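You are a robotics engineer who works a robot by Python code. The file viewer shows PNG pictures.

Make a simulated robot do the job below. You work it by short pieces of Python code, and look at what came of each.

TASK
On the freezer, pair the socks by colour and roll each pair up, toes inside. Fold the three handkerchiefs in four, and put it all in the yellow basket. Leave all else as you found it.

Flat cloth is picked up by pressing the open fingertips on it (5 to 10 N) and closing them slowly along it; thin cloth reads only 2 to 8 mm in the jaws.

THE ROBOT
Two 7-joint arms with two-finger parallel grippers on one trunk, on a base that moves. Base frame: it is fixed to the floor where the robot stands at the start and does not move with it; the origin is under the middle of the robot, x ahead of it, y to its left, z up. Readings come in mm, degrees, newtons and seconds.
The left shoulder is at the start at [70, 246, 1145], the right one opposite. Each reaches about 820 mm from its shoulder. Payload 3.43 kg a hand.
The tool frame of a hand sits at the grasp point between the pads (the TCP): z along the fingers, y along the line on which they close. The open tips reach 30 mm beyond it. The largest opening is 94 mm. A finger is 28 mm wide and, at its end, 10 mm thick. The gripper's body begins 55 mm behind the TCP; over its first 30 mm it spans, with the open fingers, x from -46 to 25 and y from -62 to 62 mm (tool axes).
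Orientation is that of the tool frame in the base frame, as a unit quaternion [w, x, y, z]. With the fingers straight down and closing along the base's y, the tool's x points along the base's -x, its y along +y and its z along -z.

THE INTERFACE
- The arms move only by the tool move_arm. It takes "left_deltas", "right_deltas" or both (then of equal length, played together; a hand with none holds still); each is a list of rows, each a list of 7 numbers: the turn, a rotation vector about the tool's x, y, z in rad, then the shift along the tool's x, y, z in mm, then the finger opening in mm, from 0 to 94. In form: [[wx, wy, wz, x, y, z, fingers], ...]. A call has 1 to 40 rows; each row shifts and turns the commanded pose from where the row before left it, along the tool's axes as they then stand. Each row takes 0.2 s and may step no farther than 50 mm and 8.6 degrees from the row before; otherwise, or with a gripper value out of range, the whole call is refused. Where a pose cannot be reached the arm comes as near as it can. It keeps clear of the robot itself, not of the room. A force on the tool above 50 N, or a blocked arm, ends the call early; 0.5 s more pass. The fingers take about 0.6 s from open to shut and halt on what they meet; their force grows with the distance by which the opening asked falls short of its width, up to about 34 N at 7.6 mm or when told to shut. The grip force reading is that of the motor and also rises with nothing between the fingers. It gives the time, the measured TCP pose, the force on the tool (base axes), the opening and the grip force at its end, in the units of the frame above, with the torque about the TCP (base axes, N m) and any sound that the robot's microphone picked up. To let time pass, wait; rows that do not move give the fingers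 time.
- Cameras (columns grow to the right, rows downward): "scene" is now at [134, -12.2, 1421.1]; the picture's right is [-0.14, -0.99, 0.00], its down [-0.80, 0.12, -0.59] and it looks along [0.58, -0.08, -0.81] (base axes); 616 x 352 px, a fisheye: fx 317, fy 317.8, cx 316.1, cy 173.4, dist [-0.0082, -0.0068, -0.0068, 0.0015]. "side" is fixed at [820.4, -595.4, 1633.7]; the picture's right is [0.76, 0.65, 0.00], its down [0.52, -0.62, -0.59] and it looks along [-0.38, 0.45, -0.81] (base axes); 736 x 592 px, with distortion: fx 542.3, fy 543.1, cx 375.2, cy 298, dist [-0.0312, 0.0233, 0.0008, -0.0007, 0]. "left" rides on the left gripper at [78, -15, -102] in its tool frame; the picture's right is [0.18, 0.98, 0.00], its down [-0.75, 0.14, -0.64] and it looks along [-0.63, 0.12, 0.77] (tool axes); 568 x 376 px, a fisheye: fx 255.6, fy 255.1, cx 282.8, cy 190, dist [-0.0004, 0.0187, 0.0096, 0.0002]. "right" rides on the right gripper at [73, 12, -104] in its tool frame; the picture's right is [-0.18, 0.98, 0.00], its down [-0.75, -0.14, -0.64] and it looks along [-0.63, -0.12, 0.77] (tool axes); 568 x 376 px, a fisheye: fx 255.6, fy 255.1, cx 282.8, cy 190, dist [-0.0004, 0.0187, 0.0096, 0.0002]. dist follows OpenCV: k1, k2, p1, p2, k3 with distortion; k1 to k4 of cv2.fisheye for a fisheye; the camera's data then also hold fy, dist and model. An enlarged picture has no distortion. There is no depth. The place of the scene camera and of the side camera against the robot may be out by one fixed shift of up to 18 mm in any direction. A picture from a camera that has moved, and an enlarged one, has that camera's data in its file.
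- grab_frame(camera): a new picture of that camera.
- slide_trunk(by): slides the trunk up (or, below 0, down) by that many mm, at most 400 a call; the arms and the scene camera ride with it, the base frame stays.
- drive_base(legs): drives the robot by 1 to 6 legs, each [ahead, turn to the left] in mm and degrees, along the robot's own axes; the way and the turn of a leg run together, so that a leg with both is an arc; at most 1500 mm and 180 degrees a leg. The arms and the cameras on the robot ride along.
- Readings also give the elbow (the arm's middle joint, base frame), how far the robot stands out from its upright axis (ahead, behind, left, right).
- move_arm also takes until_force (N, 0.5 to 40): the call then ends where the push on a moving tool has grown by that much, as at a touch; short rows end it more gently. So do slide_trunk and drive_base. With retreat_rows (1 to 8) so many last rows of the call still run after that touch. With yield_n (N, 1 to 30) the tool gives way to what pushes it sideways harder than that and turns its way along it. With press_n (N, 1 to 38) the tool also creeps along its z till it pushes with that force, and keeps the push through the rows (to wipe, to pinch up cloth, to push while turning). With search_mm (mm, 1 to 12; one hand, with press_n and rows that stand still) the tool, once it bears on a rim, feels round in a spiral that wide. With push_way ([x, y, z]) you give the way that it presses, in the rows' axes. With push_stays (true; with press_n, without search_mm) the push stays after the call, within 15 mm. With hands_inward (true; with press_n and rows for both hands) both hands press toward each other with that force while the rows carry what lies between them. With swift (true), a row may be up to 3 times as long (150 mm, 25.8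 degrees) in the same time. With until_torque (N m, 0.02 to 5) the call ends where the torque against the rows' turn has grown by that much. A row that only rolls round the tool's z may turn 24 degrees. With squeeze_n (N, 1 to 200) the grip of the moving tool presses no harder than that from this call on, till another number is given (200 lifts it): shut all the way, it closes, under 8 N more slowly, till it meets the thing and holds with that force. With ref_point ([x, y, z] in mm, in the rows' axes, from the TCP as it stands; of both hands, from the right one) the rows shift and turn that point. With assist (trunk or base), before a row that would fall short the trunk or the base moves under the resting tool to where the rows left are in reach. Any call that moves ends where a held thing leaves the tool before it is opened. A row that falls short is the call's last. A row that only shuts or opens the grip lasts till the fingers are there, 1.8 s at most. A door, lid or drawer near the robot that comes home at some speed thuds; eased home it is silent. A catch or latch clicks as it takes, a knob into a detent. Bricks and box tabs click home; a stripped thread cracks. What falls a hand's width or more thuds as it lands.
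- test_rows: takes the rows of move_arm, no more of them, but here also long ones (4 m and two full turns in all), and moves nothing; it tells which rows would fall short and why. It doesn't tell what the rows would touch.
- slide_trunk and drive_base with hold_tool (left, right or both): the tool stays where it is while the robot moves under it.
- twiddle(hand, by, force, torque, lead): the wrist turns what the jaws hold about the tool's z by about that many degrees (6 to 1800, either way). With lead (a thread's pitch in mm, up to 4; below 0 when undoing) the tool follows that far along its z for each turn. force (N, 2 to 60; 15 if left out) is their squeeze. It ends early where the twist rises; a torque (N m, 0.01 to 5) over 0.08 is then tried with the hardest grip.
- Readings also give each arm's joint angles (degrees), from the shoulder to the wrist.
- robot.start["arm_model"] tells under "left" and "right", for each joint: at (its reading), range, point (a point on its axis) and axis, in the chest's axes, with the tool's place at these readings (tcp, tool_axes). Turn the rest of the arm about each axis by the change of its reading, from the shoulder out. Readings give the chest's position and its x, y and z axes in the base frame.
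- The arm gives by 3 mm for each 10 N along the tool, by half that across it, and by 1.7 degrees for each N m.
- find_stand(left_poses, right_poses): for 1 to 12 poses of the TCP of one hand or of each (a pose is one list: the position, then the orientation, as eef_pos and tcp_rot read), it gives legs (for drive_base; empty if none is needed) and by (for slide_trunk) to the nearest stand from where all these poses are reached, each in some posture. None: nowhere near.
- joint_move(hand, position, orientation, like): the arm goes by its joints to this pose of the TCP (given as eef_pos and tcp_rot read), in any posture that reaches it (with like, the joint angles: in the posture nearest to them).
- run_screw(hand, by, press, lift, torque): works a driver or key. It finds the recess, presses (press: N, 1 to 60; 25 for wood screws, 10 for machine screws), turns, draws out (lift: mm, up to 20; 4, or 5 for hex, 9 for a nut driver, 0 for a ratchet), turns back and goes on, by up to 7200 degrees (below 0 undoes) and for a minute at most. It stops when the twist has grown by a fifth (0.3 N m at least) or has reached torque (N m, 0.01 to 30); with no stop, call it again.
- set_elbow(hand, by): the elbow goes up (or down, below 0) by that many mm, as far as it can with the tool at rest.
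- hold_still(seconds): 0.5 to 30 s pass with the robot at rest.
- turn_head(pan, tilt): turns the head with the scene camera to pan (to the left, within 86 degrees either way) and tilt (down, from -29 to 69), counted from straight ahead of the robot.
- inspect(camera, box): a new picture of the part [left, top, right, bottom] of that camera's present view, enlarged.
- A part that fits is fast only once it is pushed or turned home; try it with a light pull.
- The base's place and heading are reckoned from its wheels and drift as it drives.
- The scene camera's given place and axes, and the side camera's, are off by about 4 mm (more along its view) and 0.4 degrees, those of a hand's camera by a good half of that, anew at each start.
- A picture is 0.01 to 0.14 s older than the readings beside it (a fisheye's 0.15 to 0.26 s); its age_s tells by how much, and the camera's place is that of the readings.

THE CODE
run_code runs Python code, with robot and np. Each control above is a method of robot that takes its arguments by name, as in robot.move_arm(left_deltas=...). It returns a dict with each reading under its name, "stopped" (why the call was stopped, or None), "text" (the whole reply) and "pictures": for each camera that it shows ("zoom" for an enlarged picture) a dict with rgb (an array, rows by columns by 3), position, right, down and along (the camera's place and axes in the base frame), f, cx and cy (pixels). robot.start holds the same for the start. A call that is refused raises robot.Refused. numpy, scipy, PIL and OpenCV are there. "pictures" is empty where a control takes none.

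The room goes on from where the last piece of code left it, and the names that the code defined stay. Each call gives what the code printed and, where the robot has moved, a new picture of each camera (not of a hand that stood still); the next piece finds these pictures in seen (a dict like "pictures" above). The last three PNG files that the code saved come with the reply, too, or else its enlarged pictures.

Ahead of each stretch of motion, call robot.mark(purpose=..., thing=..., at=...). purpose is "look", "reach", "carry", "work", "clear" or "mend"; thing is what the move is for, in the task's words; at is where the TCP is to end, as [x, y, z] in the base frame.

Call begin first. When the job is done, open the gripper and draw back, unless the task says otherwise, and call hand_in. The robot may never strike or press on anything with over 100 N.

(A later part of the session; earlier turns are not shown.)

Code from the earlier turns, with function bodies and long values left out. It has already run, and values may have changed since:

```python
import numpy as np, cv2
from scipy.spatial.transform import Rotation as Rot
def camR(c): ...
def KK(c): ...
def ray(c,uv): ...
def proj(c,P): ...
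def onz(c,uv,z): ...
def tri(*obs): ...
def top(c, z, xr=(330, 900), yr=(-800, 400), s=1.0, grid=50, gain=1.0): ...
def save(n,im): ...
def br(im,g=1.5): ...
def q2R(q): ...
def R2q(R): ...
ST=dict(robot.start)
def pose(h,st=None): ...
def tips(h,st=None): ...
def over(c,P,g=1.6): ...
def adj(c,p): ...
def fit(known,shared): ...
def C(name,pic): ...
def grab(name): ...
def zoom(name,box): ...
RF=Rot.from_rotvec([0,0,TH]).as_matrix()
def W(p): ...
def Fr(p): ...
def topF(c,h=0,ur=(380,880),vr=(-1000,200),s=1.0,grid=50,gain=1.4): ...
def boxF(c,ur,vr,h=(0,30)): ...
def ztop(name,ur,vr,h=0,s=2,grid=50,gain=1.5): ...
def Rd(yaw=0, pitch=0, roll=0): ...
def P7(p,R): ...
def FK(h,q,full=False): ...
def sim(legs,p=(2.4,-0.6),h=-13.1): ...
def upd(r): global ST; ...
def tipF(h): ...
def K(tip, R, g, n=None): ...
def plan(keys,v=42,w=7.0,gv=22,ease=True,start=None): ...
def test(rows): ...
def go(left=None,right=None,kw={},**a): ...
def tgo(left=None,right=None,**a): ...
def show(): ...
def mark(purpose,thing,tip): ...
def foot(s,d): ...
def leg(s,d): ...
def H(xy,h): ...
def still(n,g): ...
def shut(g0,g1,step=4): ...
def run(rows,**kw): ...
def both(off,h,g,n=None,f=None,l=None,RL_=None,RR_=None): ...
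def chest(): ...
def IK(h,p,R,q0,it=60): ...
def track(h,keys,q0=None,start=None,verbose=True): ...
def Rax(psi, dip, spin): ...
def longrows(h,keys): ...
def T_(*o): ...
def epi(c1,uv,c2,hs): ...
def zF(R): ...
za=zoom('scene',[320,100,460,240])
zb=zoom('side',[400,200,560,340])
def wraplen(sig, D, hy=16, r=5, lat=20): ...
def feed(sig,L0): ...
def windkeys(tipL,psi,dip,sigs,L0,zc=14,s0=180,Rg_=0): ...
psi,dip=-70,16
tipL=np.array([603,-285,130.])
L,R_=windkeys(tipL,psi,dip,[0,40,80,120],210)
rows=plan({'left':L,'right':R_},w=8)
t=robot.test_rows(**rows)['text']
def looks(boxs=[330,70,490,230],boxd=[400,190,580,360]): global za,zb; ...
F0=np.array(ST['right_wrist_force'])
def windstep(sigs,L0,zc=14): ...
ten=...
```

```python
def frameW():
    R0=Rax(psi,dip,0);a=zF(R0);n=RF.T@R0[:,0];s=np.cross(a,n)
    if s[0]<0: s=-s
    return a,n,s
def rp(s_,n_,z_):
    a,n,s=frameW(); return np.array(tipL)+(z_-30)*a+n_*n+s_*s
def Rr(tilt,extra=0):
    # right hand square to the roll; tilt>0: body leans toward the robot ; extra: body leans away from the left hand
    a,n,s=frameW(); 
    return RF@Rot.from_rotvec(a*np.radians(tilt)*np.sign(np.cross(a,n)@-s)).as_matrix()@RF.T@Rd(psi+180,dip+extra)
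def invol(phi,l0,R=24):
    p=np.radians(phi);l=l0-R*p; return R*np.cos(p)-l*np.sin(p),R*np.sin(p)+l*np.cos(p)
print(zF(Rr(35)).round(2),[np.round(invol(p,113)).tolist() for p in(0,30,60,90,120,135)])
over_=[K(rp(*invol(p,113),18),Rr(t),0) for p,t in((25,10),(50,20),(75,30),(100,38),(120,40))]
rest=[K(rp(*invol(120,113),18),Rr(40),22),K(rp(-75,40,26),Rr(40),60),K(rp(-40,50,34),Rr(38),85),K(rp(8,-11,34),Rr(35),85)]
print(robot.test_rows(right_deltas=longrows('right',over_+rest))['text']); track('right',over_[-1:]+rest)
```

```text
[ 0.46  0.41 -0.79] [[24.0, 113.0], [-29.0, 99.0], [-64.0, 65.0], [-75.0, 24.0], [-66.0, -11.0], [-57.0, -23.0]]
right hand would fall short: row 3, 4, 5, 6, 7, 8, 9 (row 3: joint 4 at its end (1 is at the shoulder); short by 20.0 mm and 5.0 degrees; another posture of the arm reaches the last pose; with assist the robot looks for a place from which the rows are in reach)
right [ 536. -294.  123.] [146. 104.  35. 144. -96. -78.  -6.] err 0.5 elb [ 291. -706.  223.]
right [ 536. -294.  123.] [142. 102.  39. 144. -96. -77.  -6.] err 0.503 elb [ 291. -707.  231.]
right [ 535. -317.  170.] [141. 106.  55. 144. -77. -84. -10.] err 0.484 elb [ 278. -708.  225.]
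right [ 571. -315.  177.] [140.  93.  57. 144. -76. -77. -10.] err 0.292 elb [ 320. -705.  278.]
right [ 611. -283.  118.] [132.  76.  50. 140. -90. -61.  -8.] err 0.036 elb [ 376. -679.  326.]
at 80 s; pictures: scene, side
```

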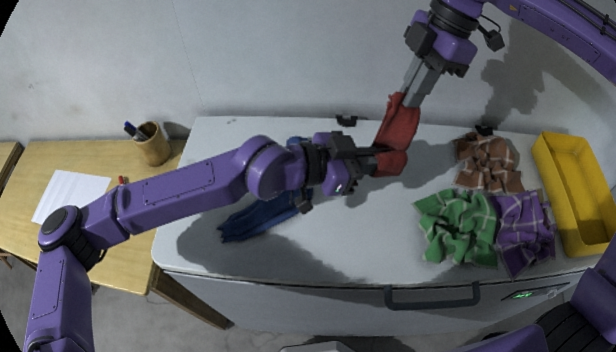

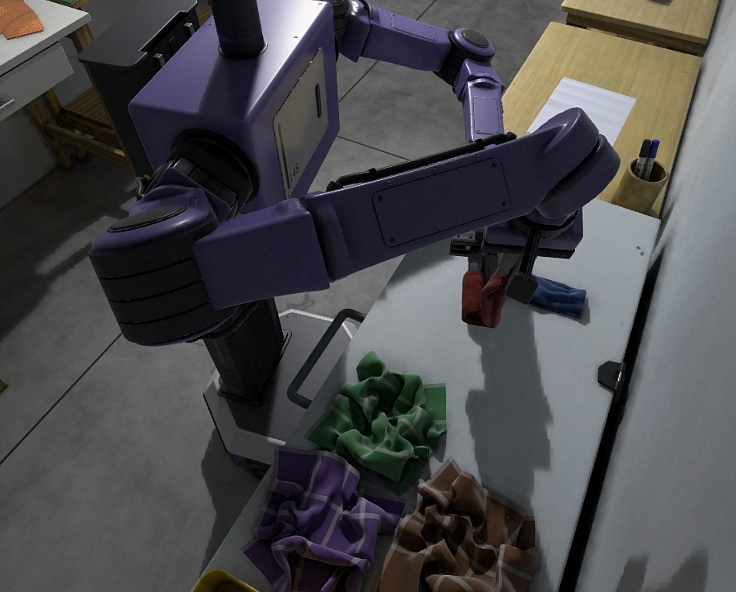

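```python
tip0=tipL.copy(); tip1=np.array([668,-268,135.])
RLw=Rax(psi,dip,180)
Lk=[];Rk=[]
for f,p,t in((0.2,25,5),(0.45,50,12),(0.7,75,20),(0.9,100,25),(1,122,27)):
    tipL=tip0+(tip1-tip0)*f
    Lk.append(K(tipL,RLw,0));Rk.append(K(rp(*invol(p,113),18),Rr(t),0))
rest=[K(rp(*invol(122,113),18),Rr(27),22),K(rp(-65,42,26),Rr(27),60),K(rp(-25,50,34),Rr(25),85),K(rp(5,-12,34),Rr(25),85)]
print(robot.test_rows(left_deltas=longrows('left',Lk+Lk[-1:]*4),right_deltas=longrows('right',Rk+rest))['text']); track('right',Rk[2:]+rest);track('left',Lk[-1:])
```

```text
every row is in reach
right [ 581. -299.  179.] [153.  71.  44. 133. -50. -75. -19.] err 0.0 elb [ 366. -671.  373.]
right [ 589. -287.  149.] [149.  71.  42. 137. -65. -66. -16.] err 0.0 elb [ 372. -671.  366.]
right [ 602. -276.  126.] [144.  67.  41. 136. -74. -59. -14.] err 0.0 elb [ 386. -661.  371.]
right [ 602. -276.  126.] [144.  67.  41. 136. -74. -59. -14.] err 0.0 elb [ 386. -661.  371.]
right [ 610. -297.  176.] [151.  72.  43. 133. -61. -69. -19.] err 0.0 elb [ 367. -674.  366.]
right [ 651. -293.  182.] [146.  64.  45. 122. -55. -66. -27.] err 0.0 elb [ 389. -651.  390.]
right [ 673. -267.  122.] [136.  56.  44. 119. -64. -54. -27.] err 0.0 elb [ 424. -622.  393.]
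left [ 668. -268.  135.] [ 70.  23. 100.  93. 100.  27. 137.] err 0.001 elb [388. 194. 188.]
at 80 s; pictures: scene, side
```

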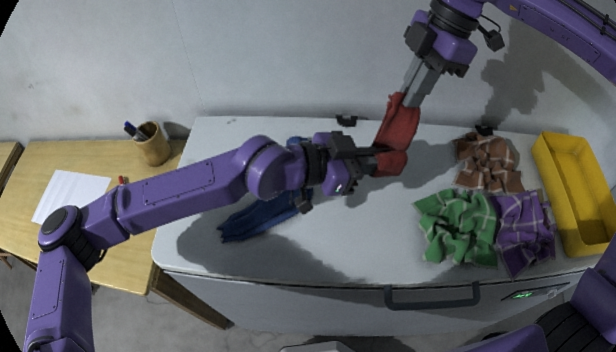

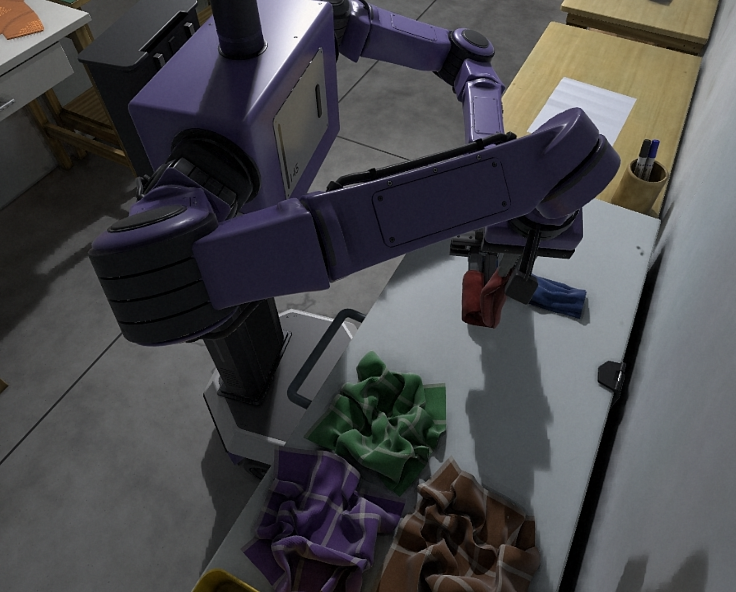

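```python
mark('work','red socks',Fr(Rk[-1]['p']+30*Rk[-1]['R'][:,2]))
Lk2=[dict(k,n=2) for k in Lk]
go(Lk2,Rk); show(); looks([320,70,480,230],[430,200,610,370])
```

```text
left tip [ 666.  -267.9  132.3] z [ 0.32 -0.91 -0.27] y [0.94 0.34 0.  ] gap 7.3 gf 33.8 F [-5.9, -1.0, -6.8] q [67.3, 22.7, 102.6, 93.1, 96.8, 28.6, 136.4] elb [384. 192. 178.]
right tip [ 603.5 -275.9  130.4] z [ 0.36  0.39 -0.85] y [-0.88 -0.18 -0.45] gap 7.6 gf 20.8 F [10.8, 1.2, 8.1] q [144.0, 68.3, 41.7, 136.2, -74.3, -59.5, -13.4] elb [ 385. -664.  368.]
t 82.3 stopped None chest [167.7, -163.0, 1144.7]
at 82 s; pictures: scene, right, left, side, a.png, b.png
```

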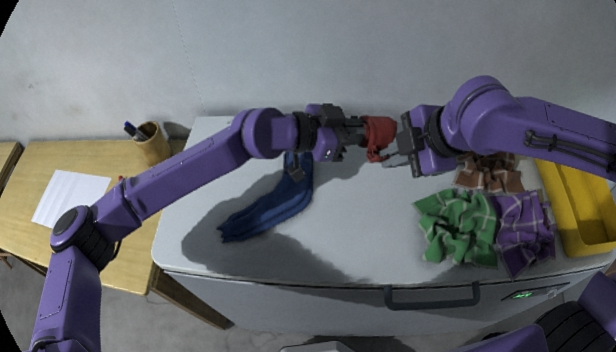

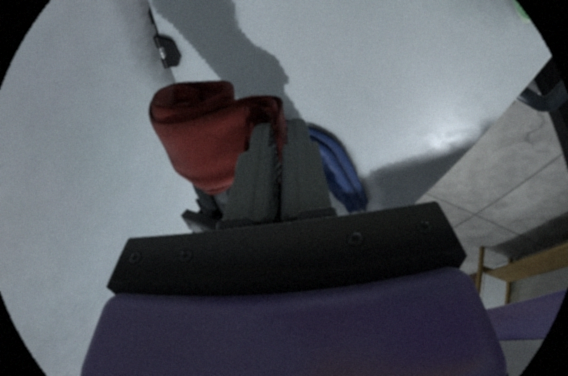

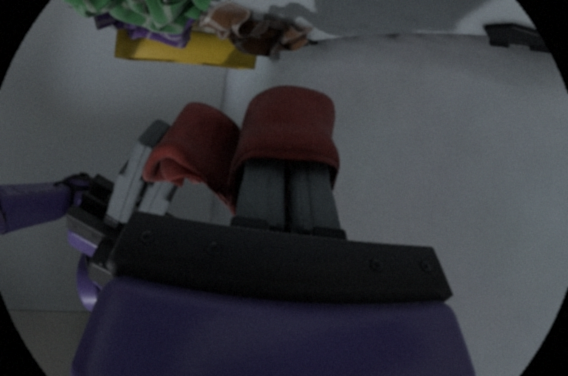

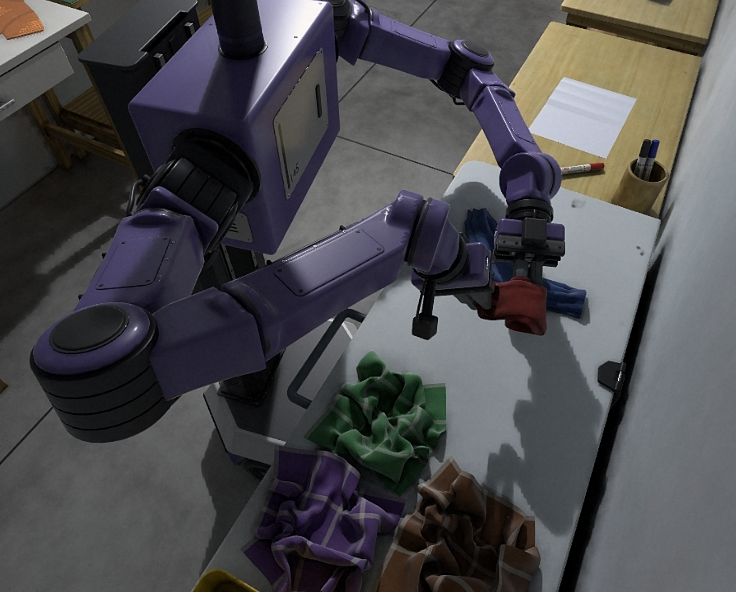

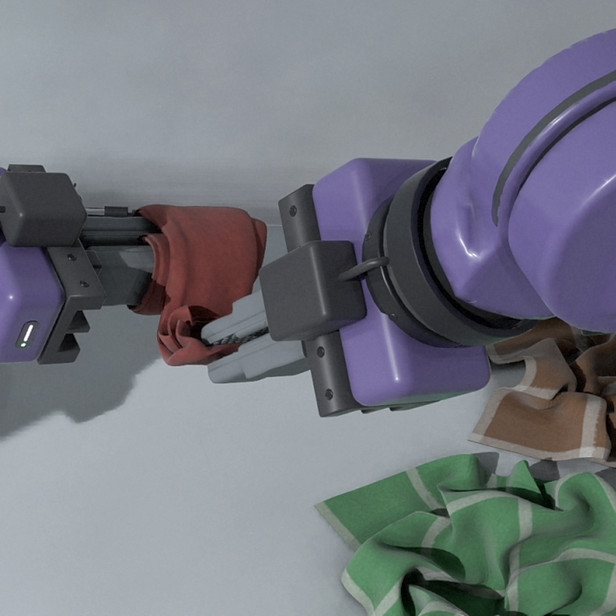

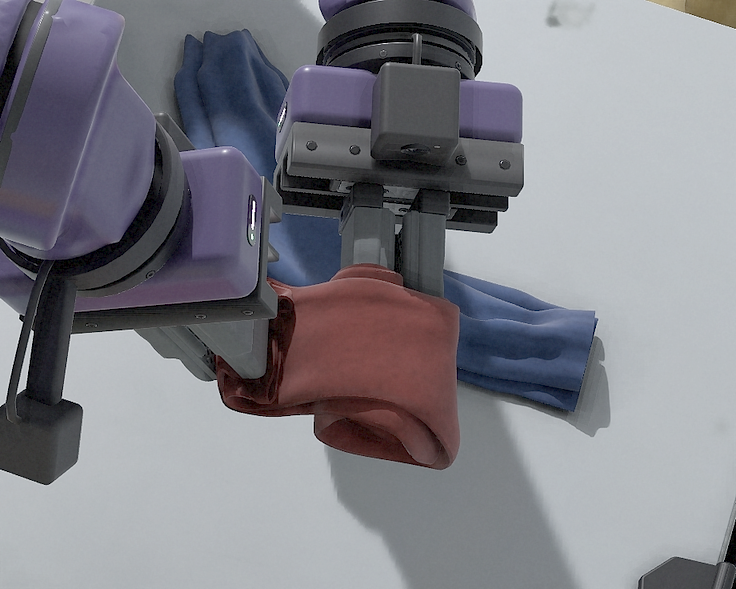

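```python
tipL=tip1.copy()
pre=rp(-27,52,32)
mark('reach','red sock roll',rp(5,-12,34))
go(right=[K(rp(*invol(122,110),18),Rr(27),22,2),K(rp(-80,15,22),Rr(27),30,2),K(rp(-62,52,27),Rr(27),60),K(pre,Rr(25),85)]); show(); looks([320,70,480,230],[430,200,610,370])
print(robot.test_rows(left_deltas=[[0,0,-np.radians(12),0,0,0,0]]*10)['text'])
```

```text
left tip [ 667.3 -268.   135.2] z [ 0.33 -0.91 -0.27] y [ 0.94  0.34 -0.  ] gap 7.5 gf 34.1 F [-0.5, 0.3, -1.1] q [67.4, 22.6, 102.8, 92.9, 96.7, 28.5, 137.0] elb [385. 192. 179.]
right tip [ 647.1 -292.7  180.6] z [ 0.3   0.37 -0.88] y [-0.89 -0.21 -0.4 ] gap 84.8 gf 0.2 F [4.7, 1.0, 1.7] q [144.7, 64.3, 46.8, 122.7, -54.7, -67.5, -26.2] elb [ 390. -652.  386.]
t 84.4 stopped None chest [167.4, -163.5, 1144.7]
left hand would fall short: row 7, 8, 9, 10 (row 7: joint 5, 7 at its end (1 is at the shoulder); short by 2.0 mm and 7.0 degrees; another posture of the arm reaches the last pose; with assist the robot looks for a place from which the rows are in reach)
at 86 s; pictures: scene, right, side, a.png, b.png
```

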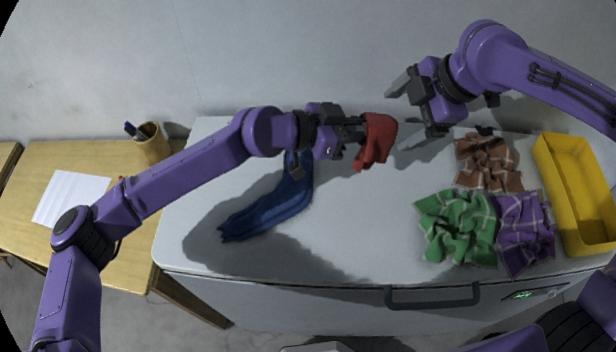

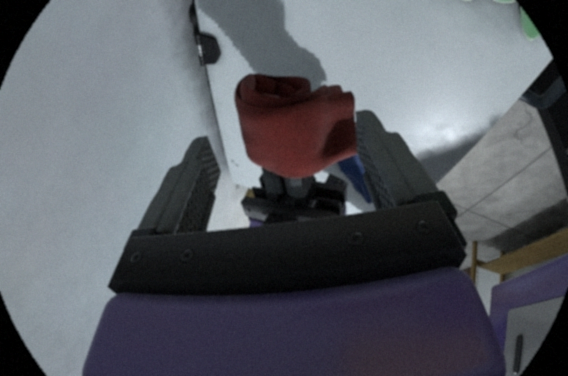

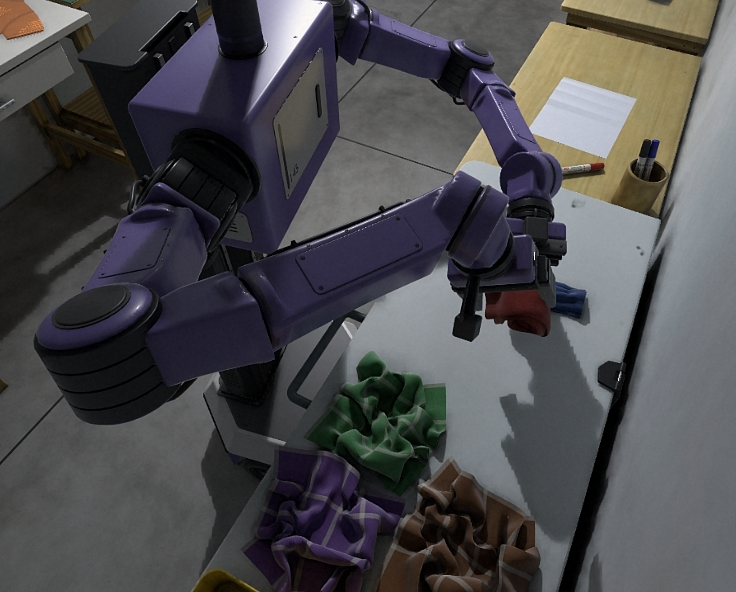

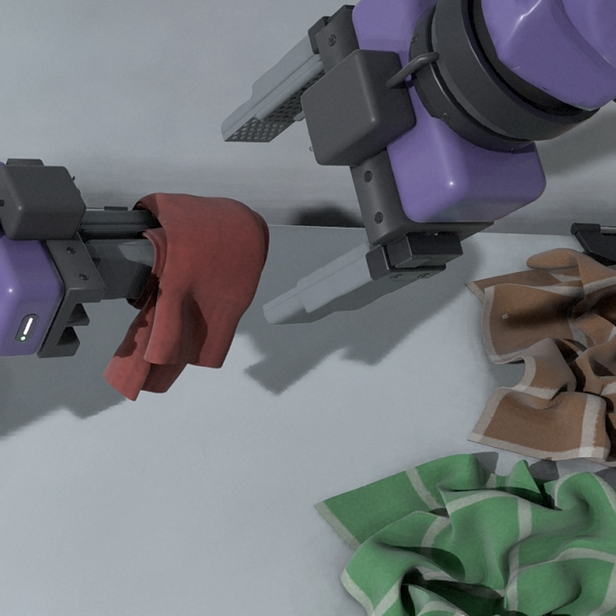

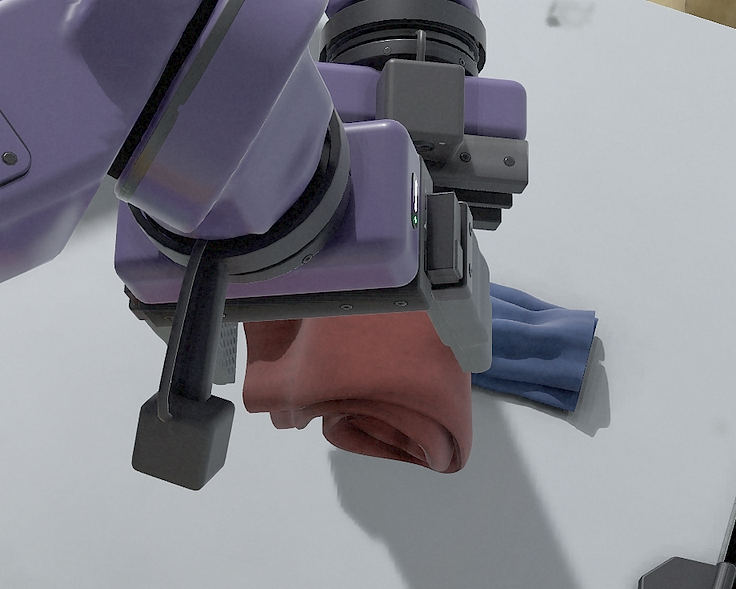

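```python
zc=zoom('left',[90,20,390,260]); save('a',br(zc['rgb'],1.6))
zd=zoom('right',[200,40,400,220]); save('b',br(zd['rgb'],1.6))
def WF(P):
    a,n,s=frameW();d=np.array(P)-tipL; return np.round([d@s,d@n,d@a+30],0)
print(WF(Fr(tri((za,(222,367)),(zb,(247,410)))[0])),tri((za,(222,367)),(zb,(247,410)))[1])
print(WF(Fr(tri((za,(160,392)),(zb,(273,423)))[0])),tri((za,(160,392)),(zb,(273,423)))[1])
```

```text
[-52. -36.  35.] [1.7, 1.7]
[-34. -79.  25.] [2.4, 2.4]
at 86 s; pictures: a.png, b.png
```

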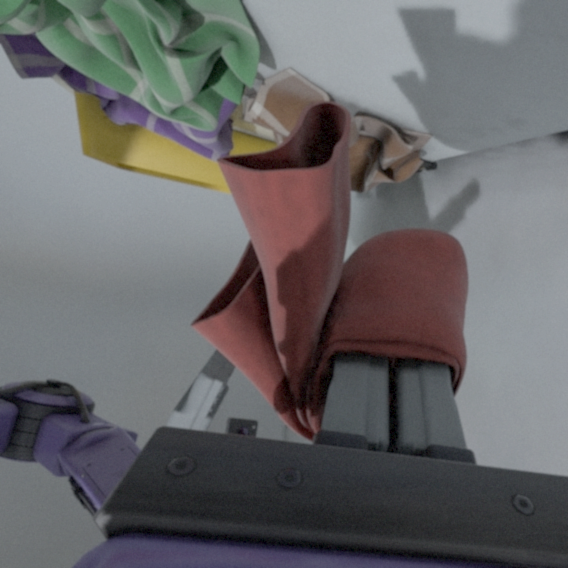

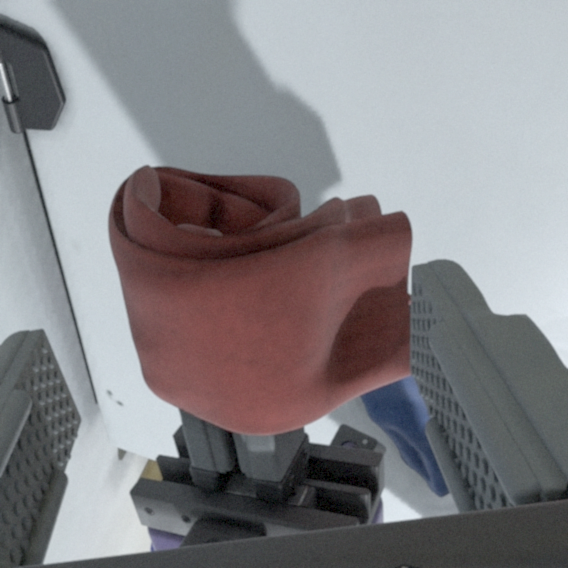

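```python
R_=[K(rp(-16,15,28),Rr(20),92),K(rp(-7,-13,27),Rr(15),92,2),K(rp(0,-14,27),Rr(15),54,4)]
print(robot.test_rows(right_deltas=longrows('right',R_))['text'])
go(right=R_); show()
run({'left_deltas':still(3,15)}); show(); looks([320,70,480,230],[430,200,610,370])
zc=zoom('left',[160,30,390,260]); save('c',br(zc['rgb'],1.6))
```

```text
every row is in reach
left tip [ 666.5 -268.6  134.5] z [ 0.32 -0.91 -0.27] y [ 0.94  0.34 -0.  ] gap 7.3 gf 34.5 F [-3.2, -1.5, -2.4] q [67.4, 22.6, 102.7, 93.0, 96.7, 28.6, 136.9] elb [385. 192. 179.]
right tip [ 665.8 -261.4  123. ] z [ 0.15  0.34 -0.93] y [-0.93 -0.26 -0.25] gap 53.9 gf 3.3 F [7.1, 1.4, 2.4] q [132.9, 51.3, 47.7, 111.5, -47.9, -63.3, -32.9] elb [ 441. -602.  400.]
t 87.9 stopped None chest [167.6, -163.3, 1144.7]
left tip [ 666.2 -268.3  134.2] z [ 0.32 -0.91 -0.28] y [ 0.94  0.34 -0.  ] gap 12.4 gf 0.1 F [-4.0, -2.4, -3.5] q [67.4, 22.5, 102.8, 92.9, 97.0, 29.1, 136.2] elb [385. 192. 179.]
right tip [ 666.3 -260.8  122.8] z [ 0.15  0.34 -0.93] y [-0.93 -0.26 -0.25] gap 55.9 gf 8.9 F [8.2, 2.1, 3.7] q [132.8, 51.2, 47.8, 111.4, -47.8, -63.1, -33.1] elb [ 441. -602.  400.]
t 89.3 stopped None chest [167.6, -163.2, 1144.7]
at 89 s; pictures: scene, right, left, side, a.png, b.png, c.png
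```

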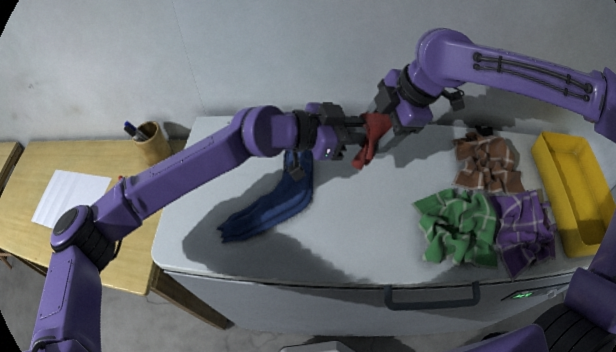

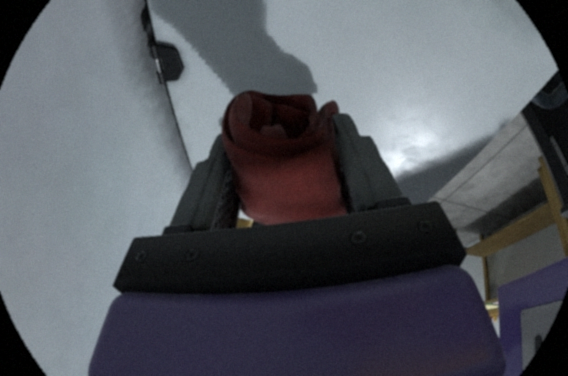

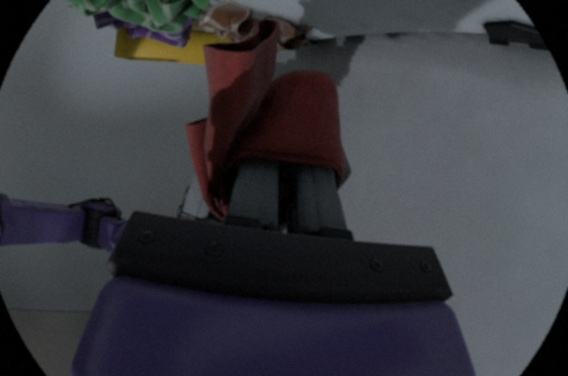

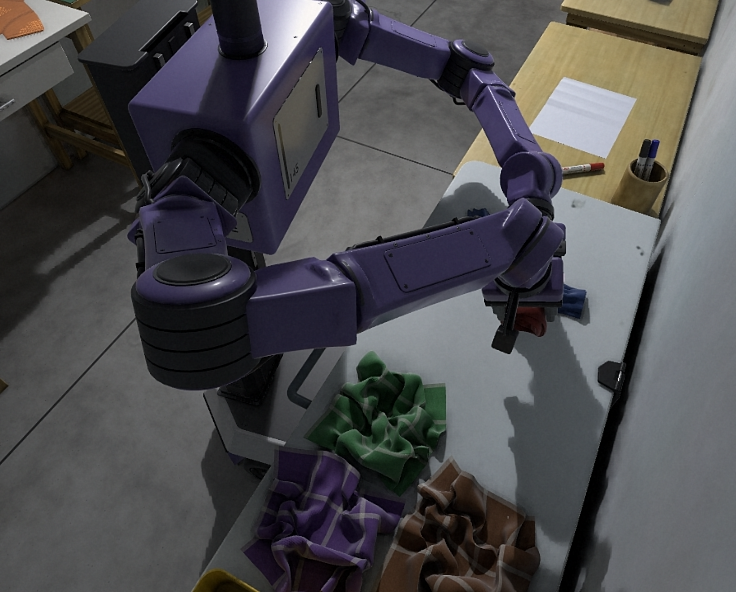

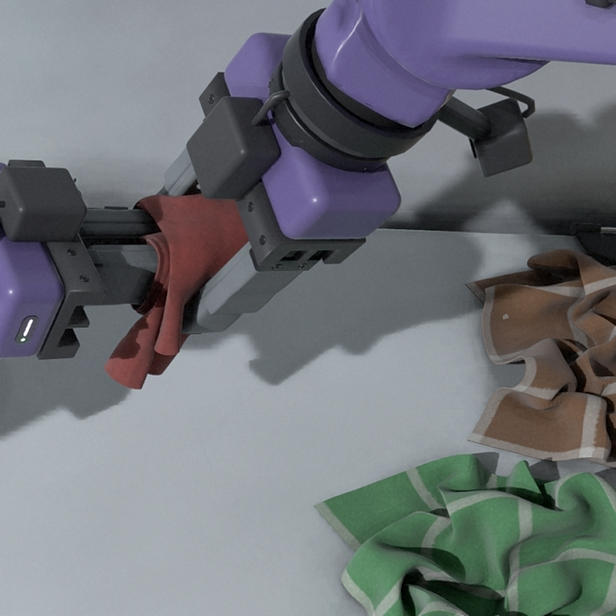

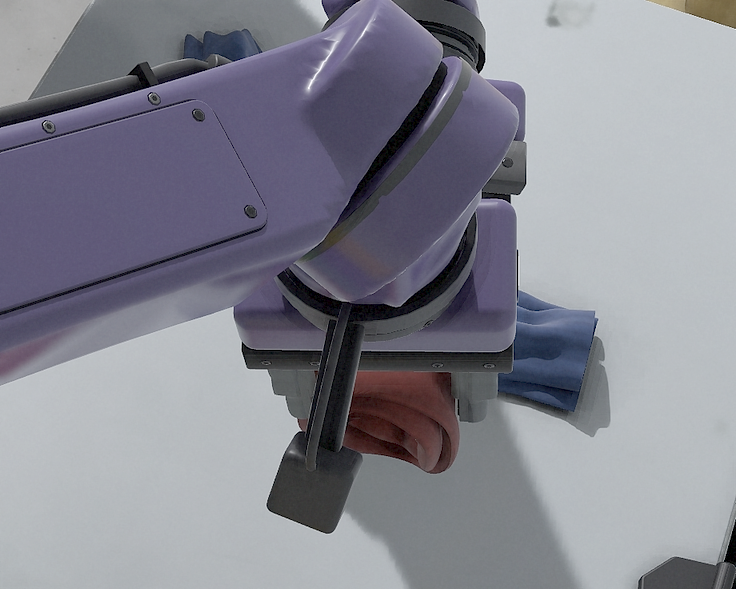

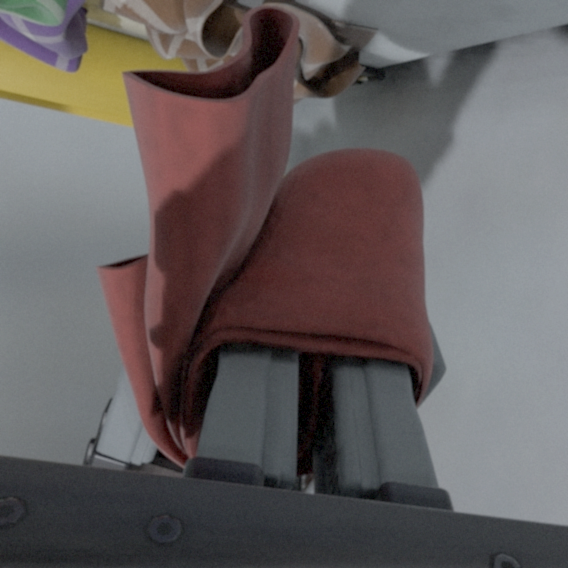

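```python
a,n,s=frameW()
mark('clear','red sock roll',tipL-90*a)
go([K(tipL,RLw,11.5,2),K(tipL-20*a,RLw,11.5,4)],[K(rp(1.5,-14,27),Rr(15),54,2),K(rp(1.5,-14,27),Rr(15),53,4)]); show(); looks([320,70,480,230],[430,200,610,370])
zc=zoom('left',[160,30,390,260]); save('c',br(zc['rgb'],1.6))
```

```text
>> stopped in row 7 (right hand): the held thing left the tool; the commanded pose is now the measured one
STOPPED stopped in row 7 (right hand): the held thing left the tool; the commanded pose is now the measured one
left tip [ 661.8 -251.1  140.3] z [ 0.32 -0.91 -0.27] y [ 0.94  0.34 -0.  ] gap 10.9 gf 0.1 F [-1.3, 0.3, -0.8] q [67.2, 25.8, 103.7, 95.7, 97.8, 29.8, 135.7] elb [377. 206. 181.]
right tip [ 667.1 -260.2  122.4] z [ 0.15  0.34 -0.93] y [-0.93 -0.27 -0.24] gap 53.4 gf 0.5 F [5.4, -0.7, 1.8] q [132.6, 50.8, 47.8, 111.0, -47.7, -63.3, -33.4] elb [ 441. -600.  401.]
t 91.6 stopped stopped in row 7 (right hand): the held thing left the tool; the commanded pose is now the measured one chest [167.6, -163.1, 1144.7]
at 92 s; pictures: scene, left, side, a.png, b.png, c.png
```

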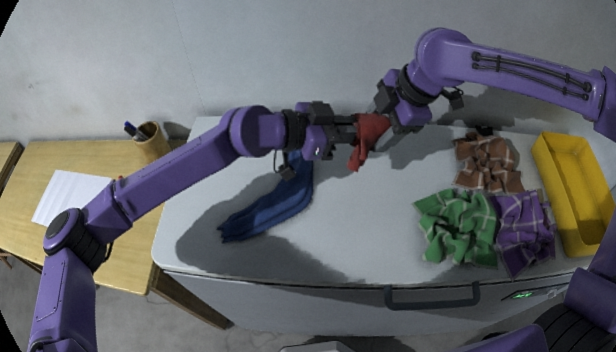

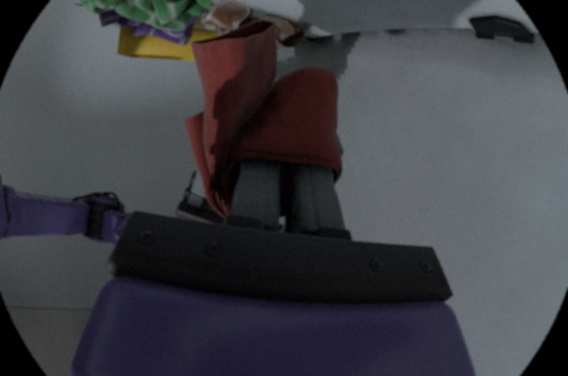

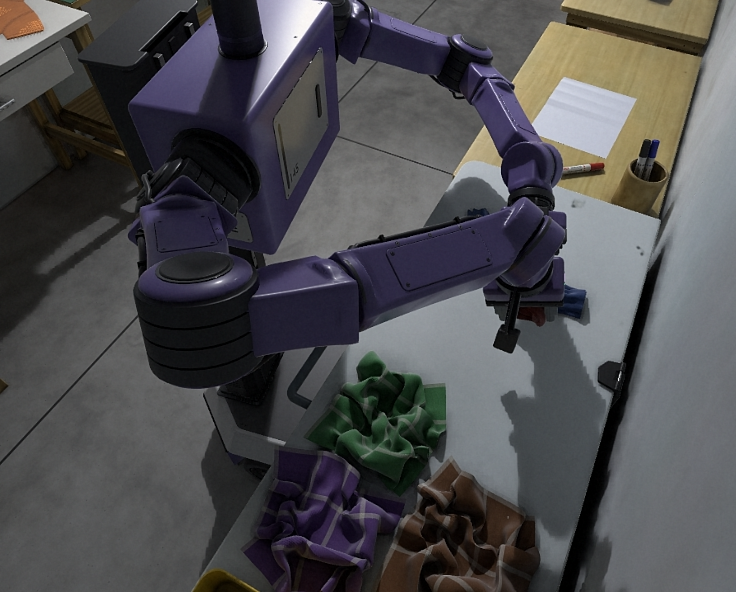

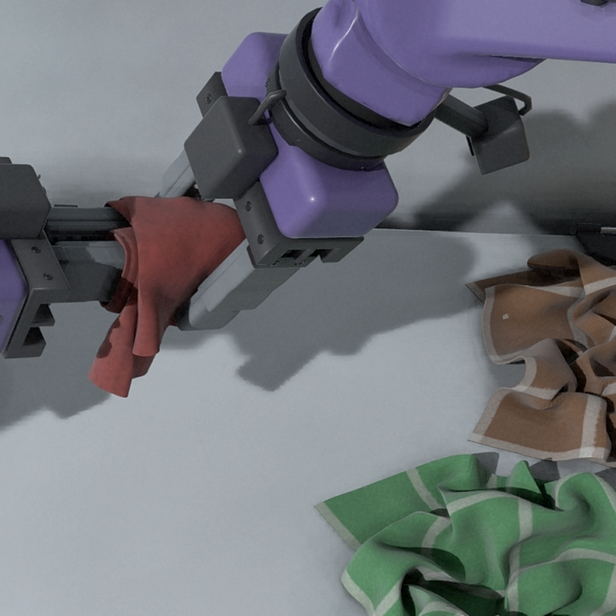

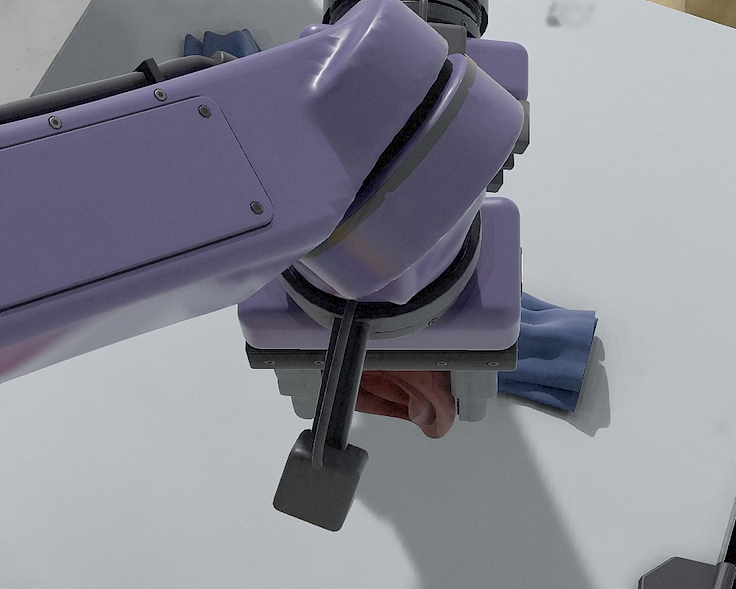

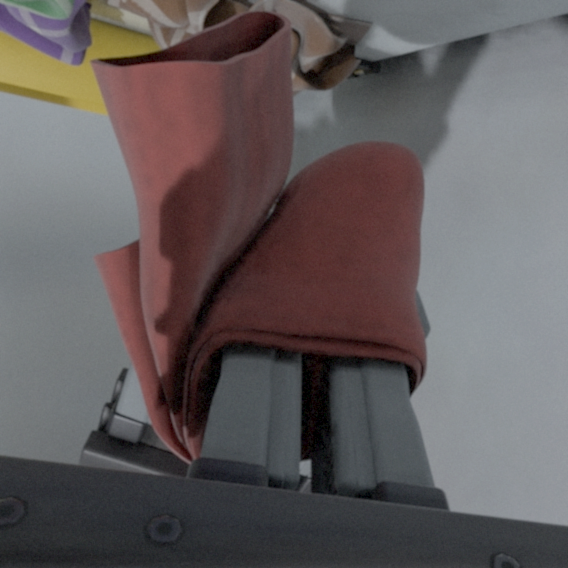

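```python
tipL=tipF('left').copy()
zd=zoom('right',[200,60,390,230]); im=br(zd['rgb'],1.7).copy()
for zz_,col in((30,(255,255,0)),(40,(0,255,0)),(50,(0,255,255))):
    P=[rp(24*np.cos(t),24*np.sin(t),zz_) for t in np.linspace(0,2*np.pi,40)]
    cv2.polylines(im,[proj(zd,W(P)).round().astype(np.int32)],True,col,1)
save('a',im); print(WF(tipF('right')))
```

```text
[  2. -14.  45.]
at 92 s; pictures: a.png
```

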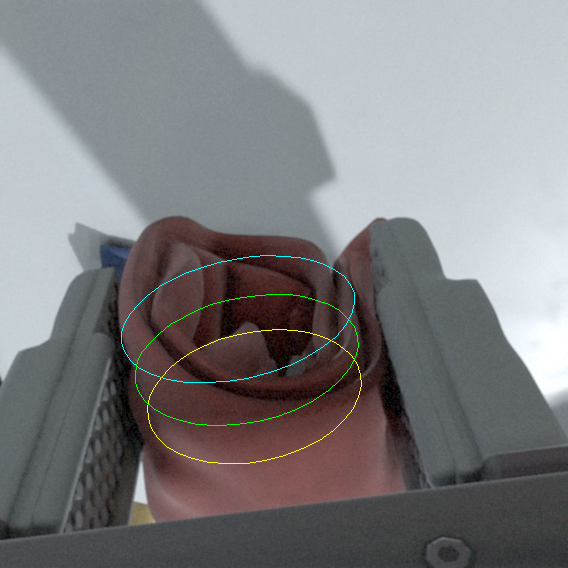

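```python
mark('mend','red sock roll',rp(1.5,-19,46))
go(right=[K(rp(1.5,-19,46),Rr(15),53,1),K(rp(1,-19,46),Rr(15),0,8),K(rp(1,-19,46),Rr(15),0,1)],kw=dict(squeeze_n=20)); show()
if ST['right_finger_gap']<35:
    mark('clear','red sock roll',tipL-80*a)
    go([K(tipL-22*a,RLw,11,6)]); show()
looks([320,70,480,230],[430,200,610,370])
zc=zoom('left',[160,30,390,260]); save('c',br(zc['rgb'],1.6))
```

```text
left tip [ 660.8 -251.5  138.7] z [ 0.32 -0.91 -0.28] y [0.94 0.33 0.  ] gap 8.4 gf 0.1 F [-3.6, -0.1, -6.1] q [67.3, 25.8, 103.5, 95.7, 97.6, 30.0, 135.5] elb [377. 206. 181.]
right tip [ 667.4 -260.3  120.1] z [ 0.15  0.34 -0.93] y [-0.93 -0.26 -0.24] gap 43.4 gf 17.6 F [9.4, -0.2, 5.9] q [132.4, 51.0, 47.6, 111.0, -47.9, -62.7, -33.7] elb [ 442. -600.  399.]
t 94.8 stopped None chest [167.6, -163.2, 1144.7]
at 95 s; pictures: scene, right, side, a.png, b.png, c.png
```

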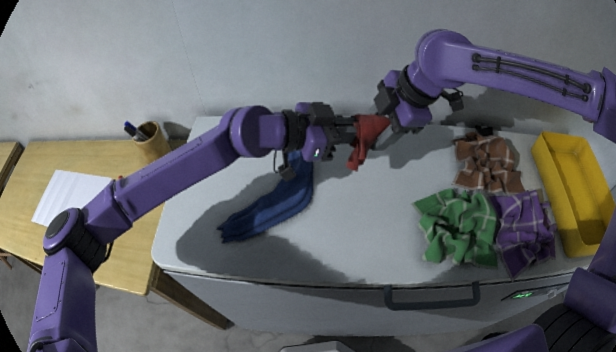

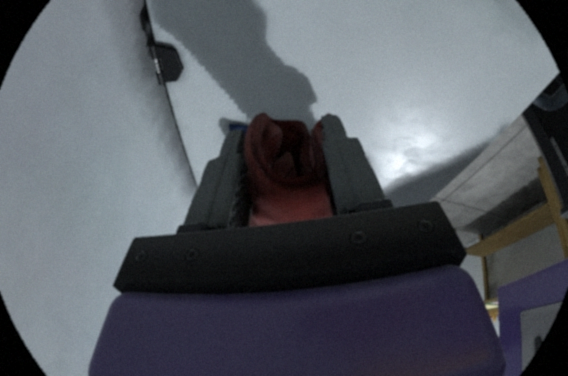

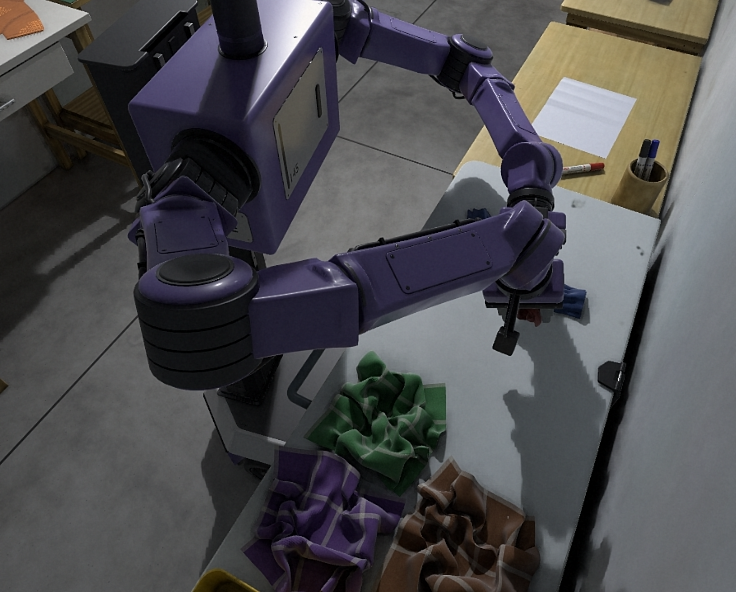

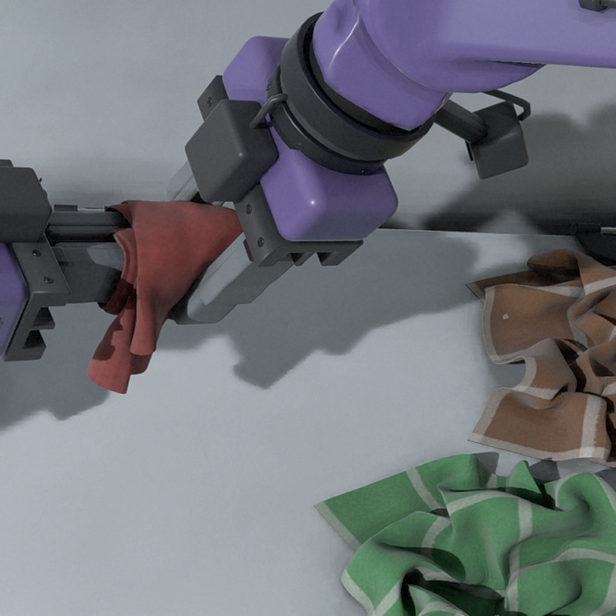

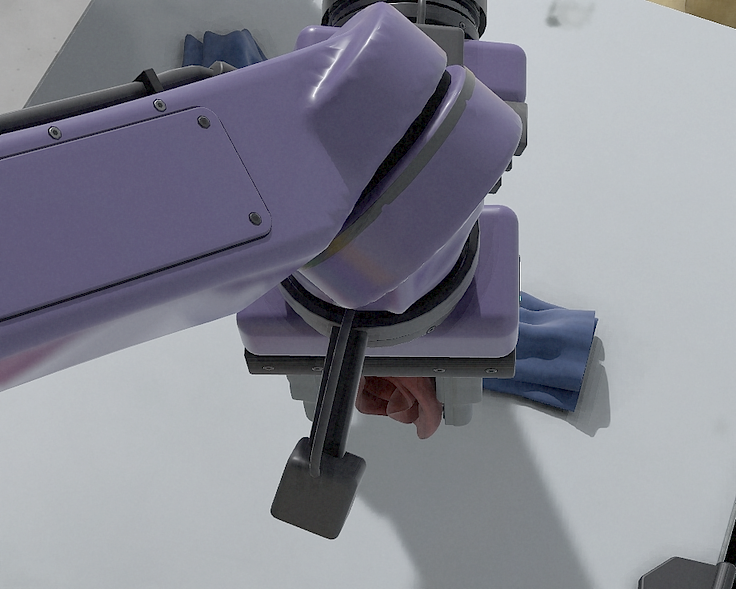

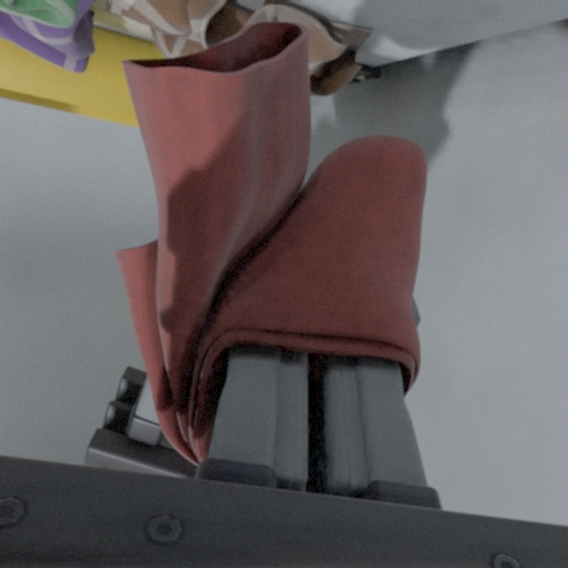

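```python
r=run({'left_deltas':[[0,0,0,0,0,-2,11]]*6+still(2,11),'right_deltas':still(8,0)}); show()
looks([320,70,480,230],[430,200,610,370])
zc=zoom('left',[160,30,390,260]); save('c',br(zc['rgb'],1.6))
```

```text
left tip [ 657.7 -241.1  143.3] z [ 0.32 -0.91 -0.27] y [ 0.94  0.34 -0.  ] gap 10.7 gf 0.0 F [-0.4, -0.4, -0.2] q [67.0, 27.8, 104.2, 97.5, 98.3, 30.2, 135.3] elb [371. 215. 181.]
right tip [ 666.5 -260.2  118.1] z [ 0.15  0.34 -0.93] y [-0.93 -0.26 -0.25] gap 12.4 gf 19.1 F [5.3, 0.3, 1.9] q [132.5, 50.9, 47.3, 111.5, -48.6, -62.3, -33.3] elb [ 442. -600.  400.]
t 96.7 stopped None chest [167.6, -163.2, 1144.7]
at 97 s; pictures: scene, right, left, side, a.png, b.png, c.png
```

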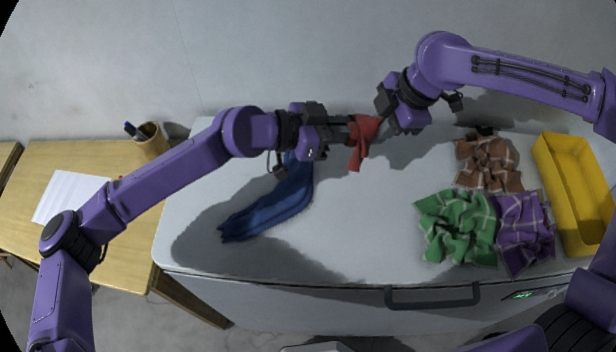

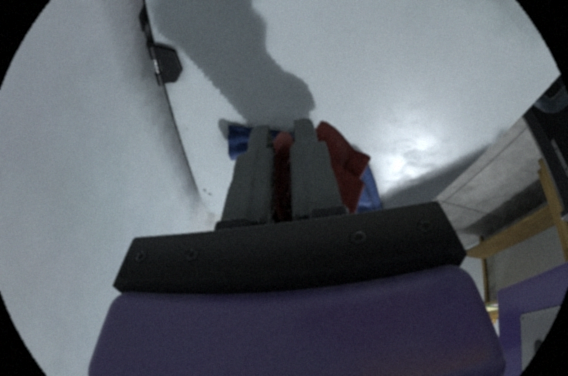

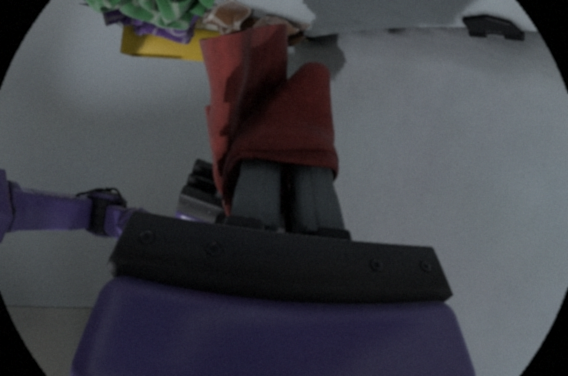

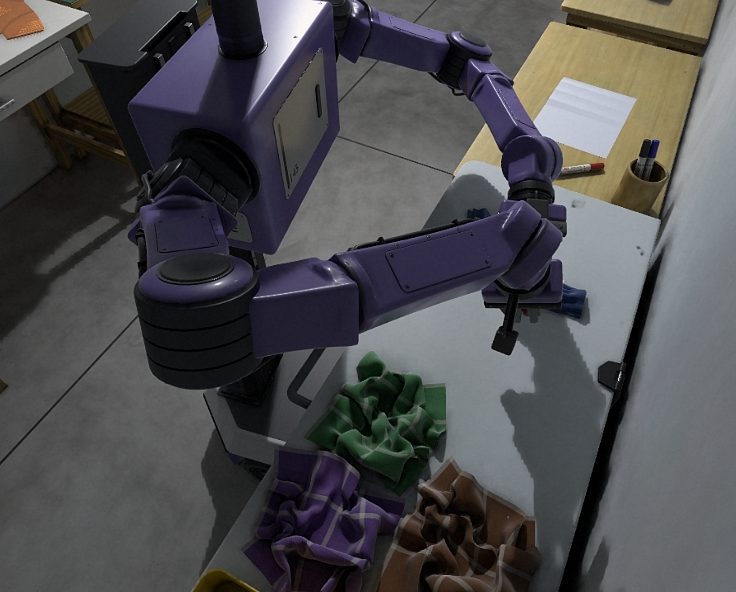

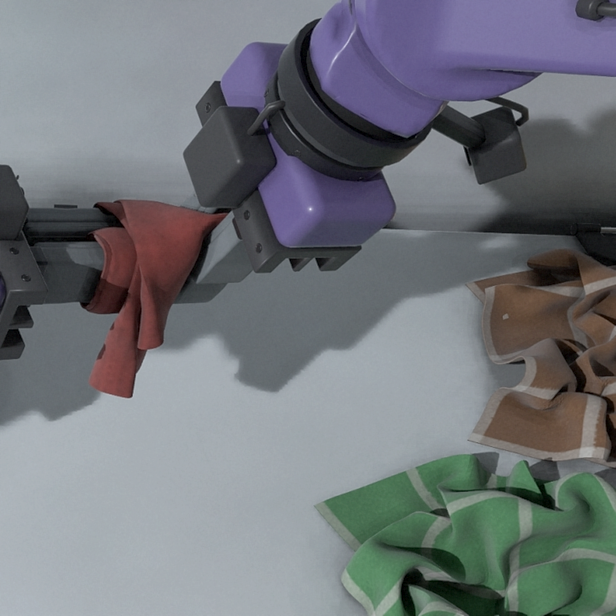

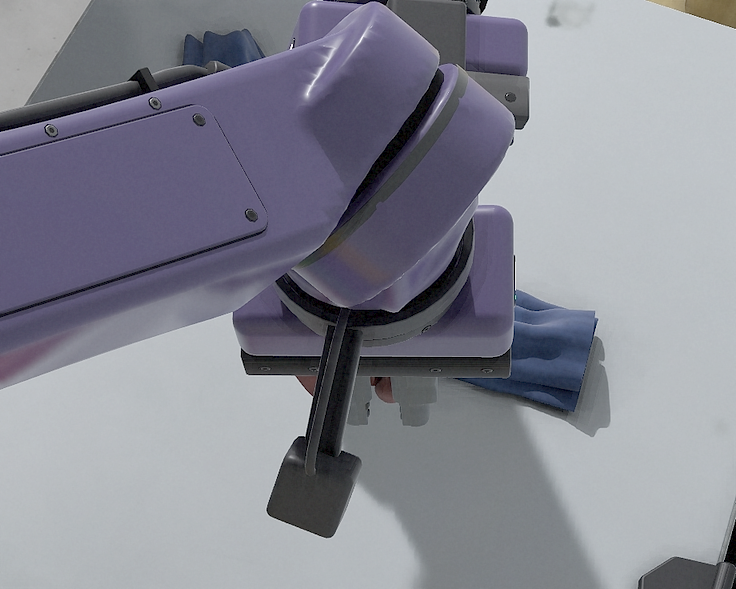

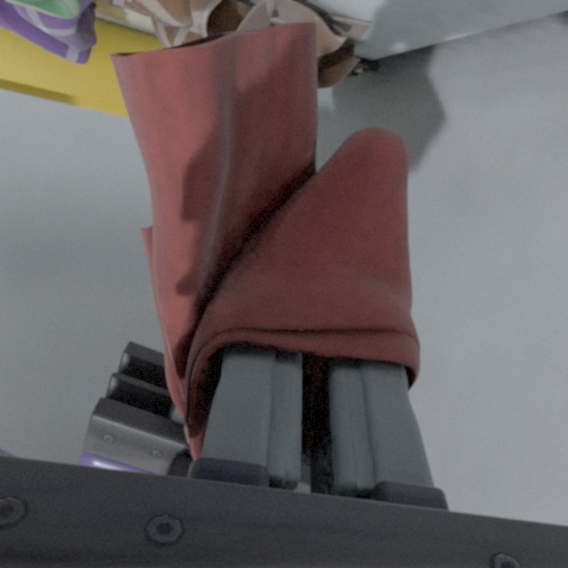

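```python
rows=[[0,0,np.radians(8),0,0,0,g] for g in(14.5,14.5,14.5)]+[[0,0,0,0,0,-3,14.5]]*5
r=run({'left_deltas':rows}); show()
looks([320,70,480,230],[430,200,610,370])
zc=zoom('left',[160,30,390,260]); save('c',br(zc['rgb'],1.6))
```

```text
left tip [ 653.1 -228.   147.7] z [ 0.32 -0.91 -0.27] y [0.9  0.2  0.39] gap 14.2 gf 0.0 F [0.7, -2.1, -0.5] q [65.6, 30.0, 106.4, 99.4, 98.1, 32.2, 110.2] elb [363. 224. 178.]
right tip [ 666.5 -259.6  118.1] z [ 0.16  0.34 -0.93] y [-0.93 -0.26 -0.25] gap 12.0 gf 17.7 F [3.9, 1.2, 1.0] q [132.5, 50.8, 47.3, 111.5, -48.7, -62.2, -33.2] elb [ 442. -600.  400.]
t 98.8 stopped None chest [167.5, -163.1, 1144.7]
at 99 s; pictures: scene, left, side, a.png, b.png, c.png
```

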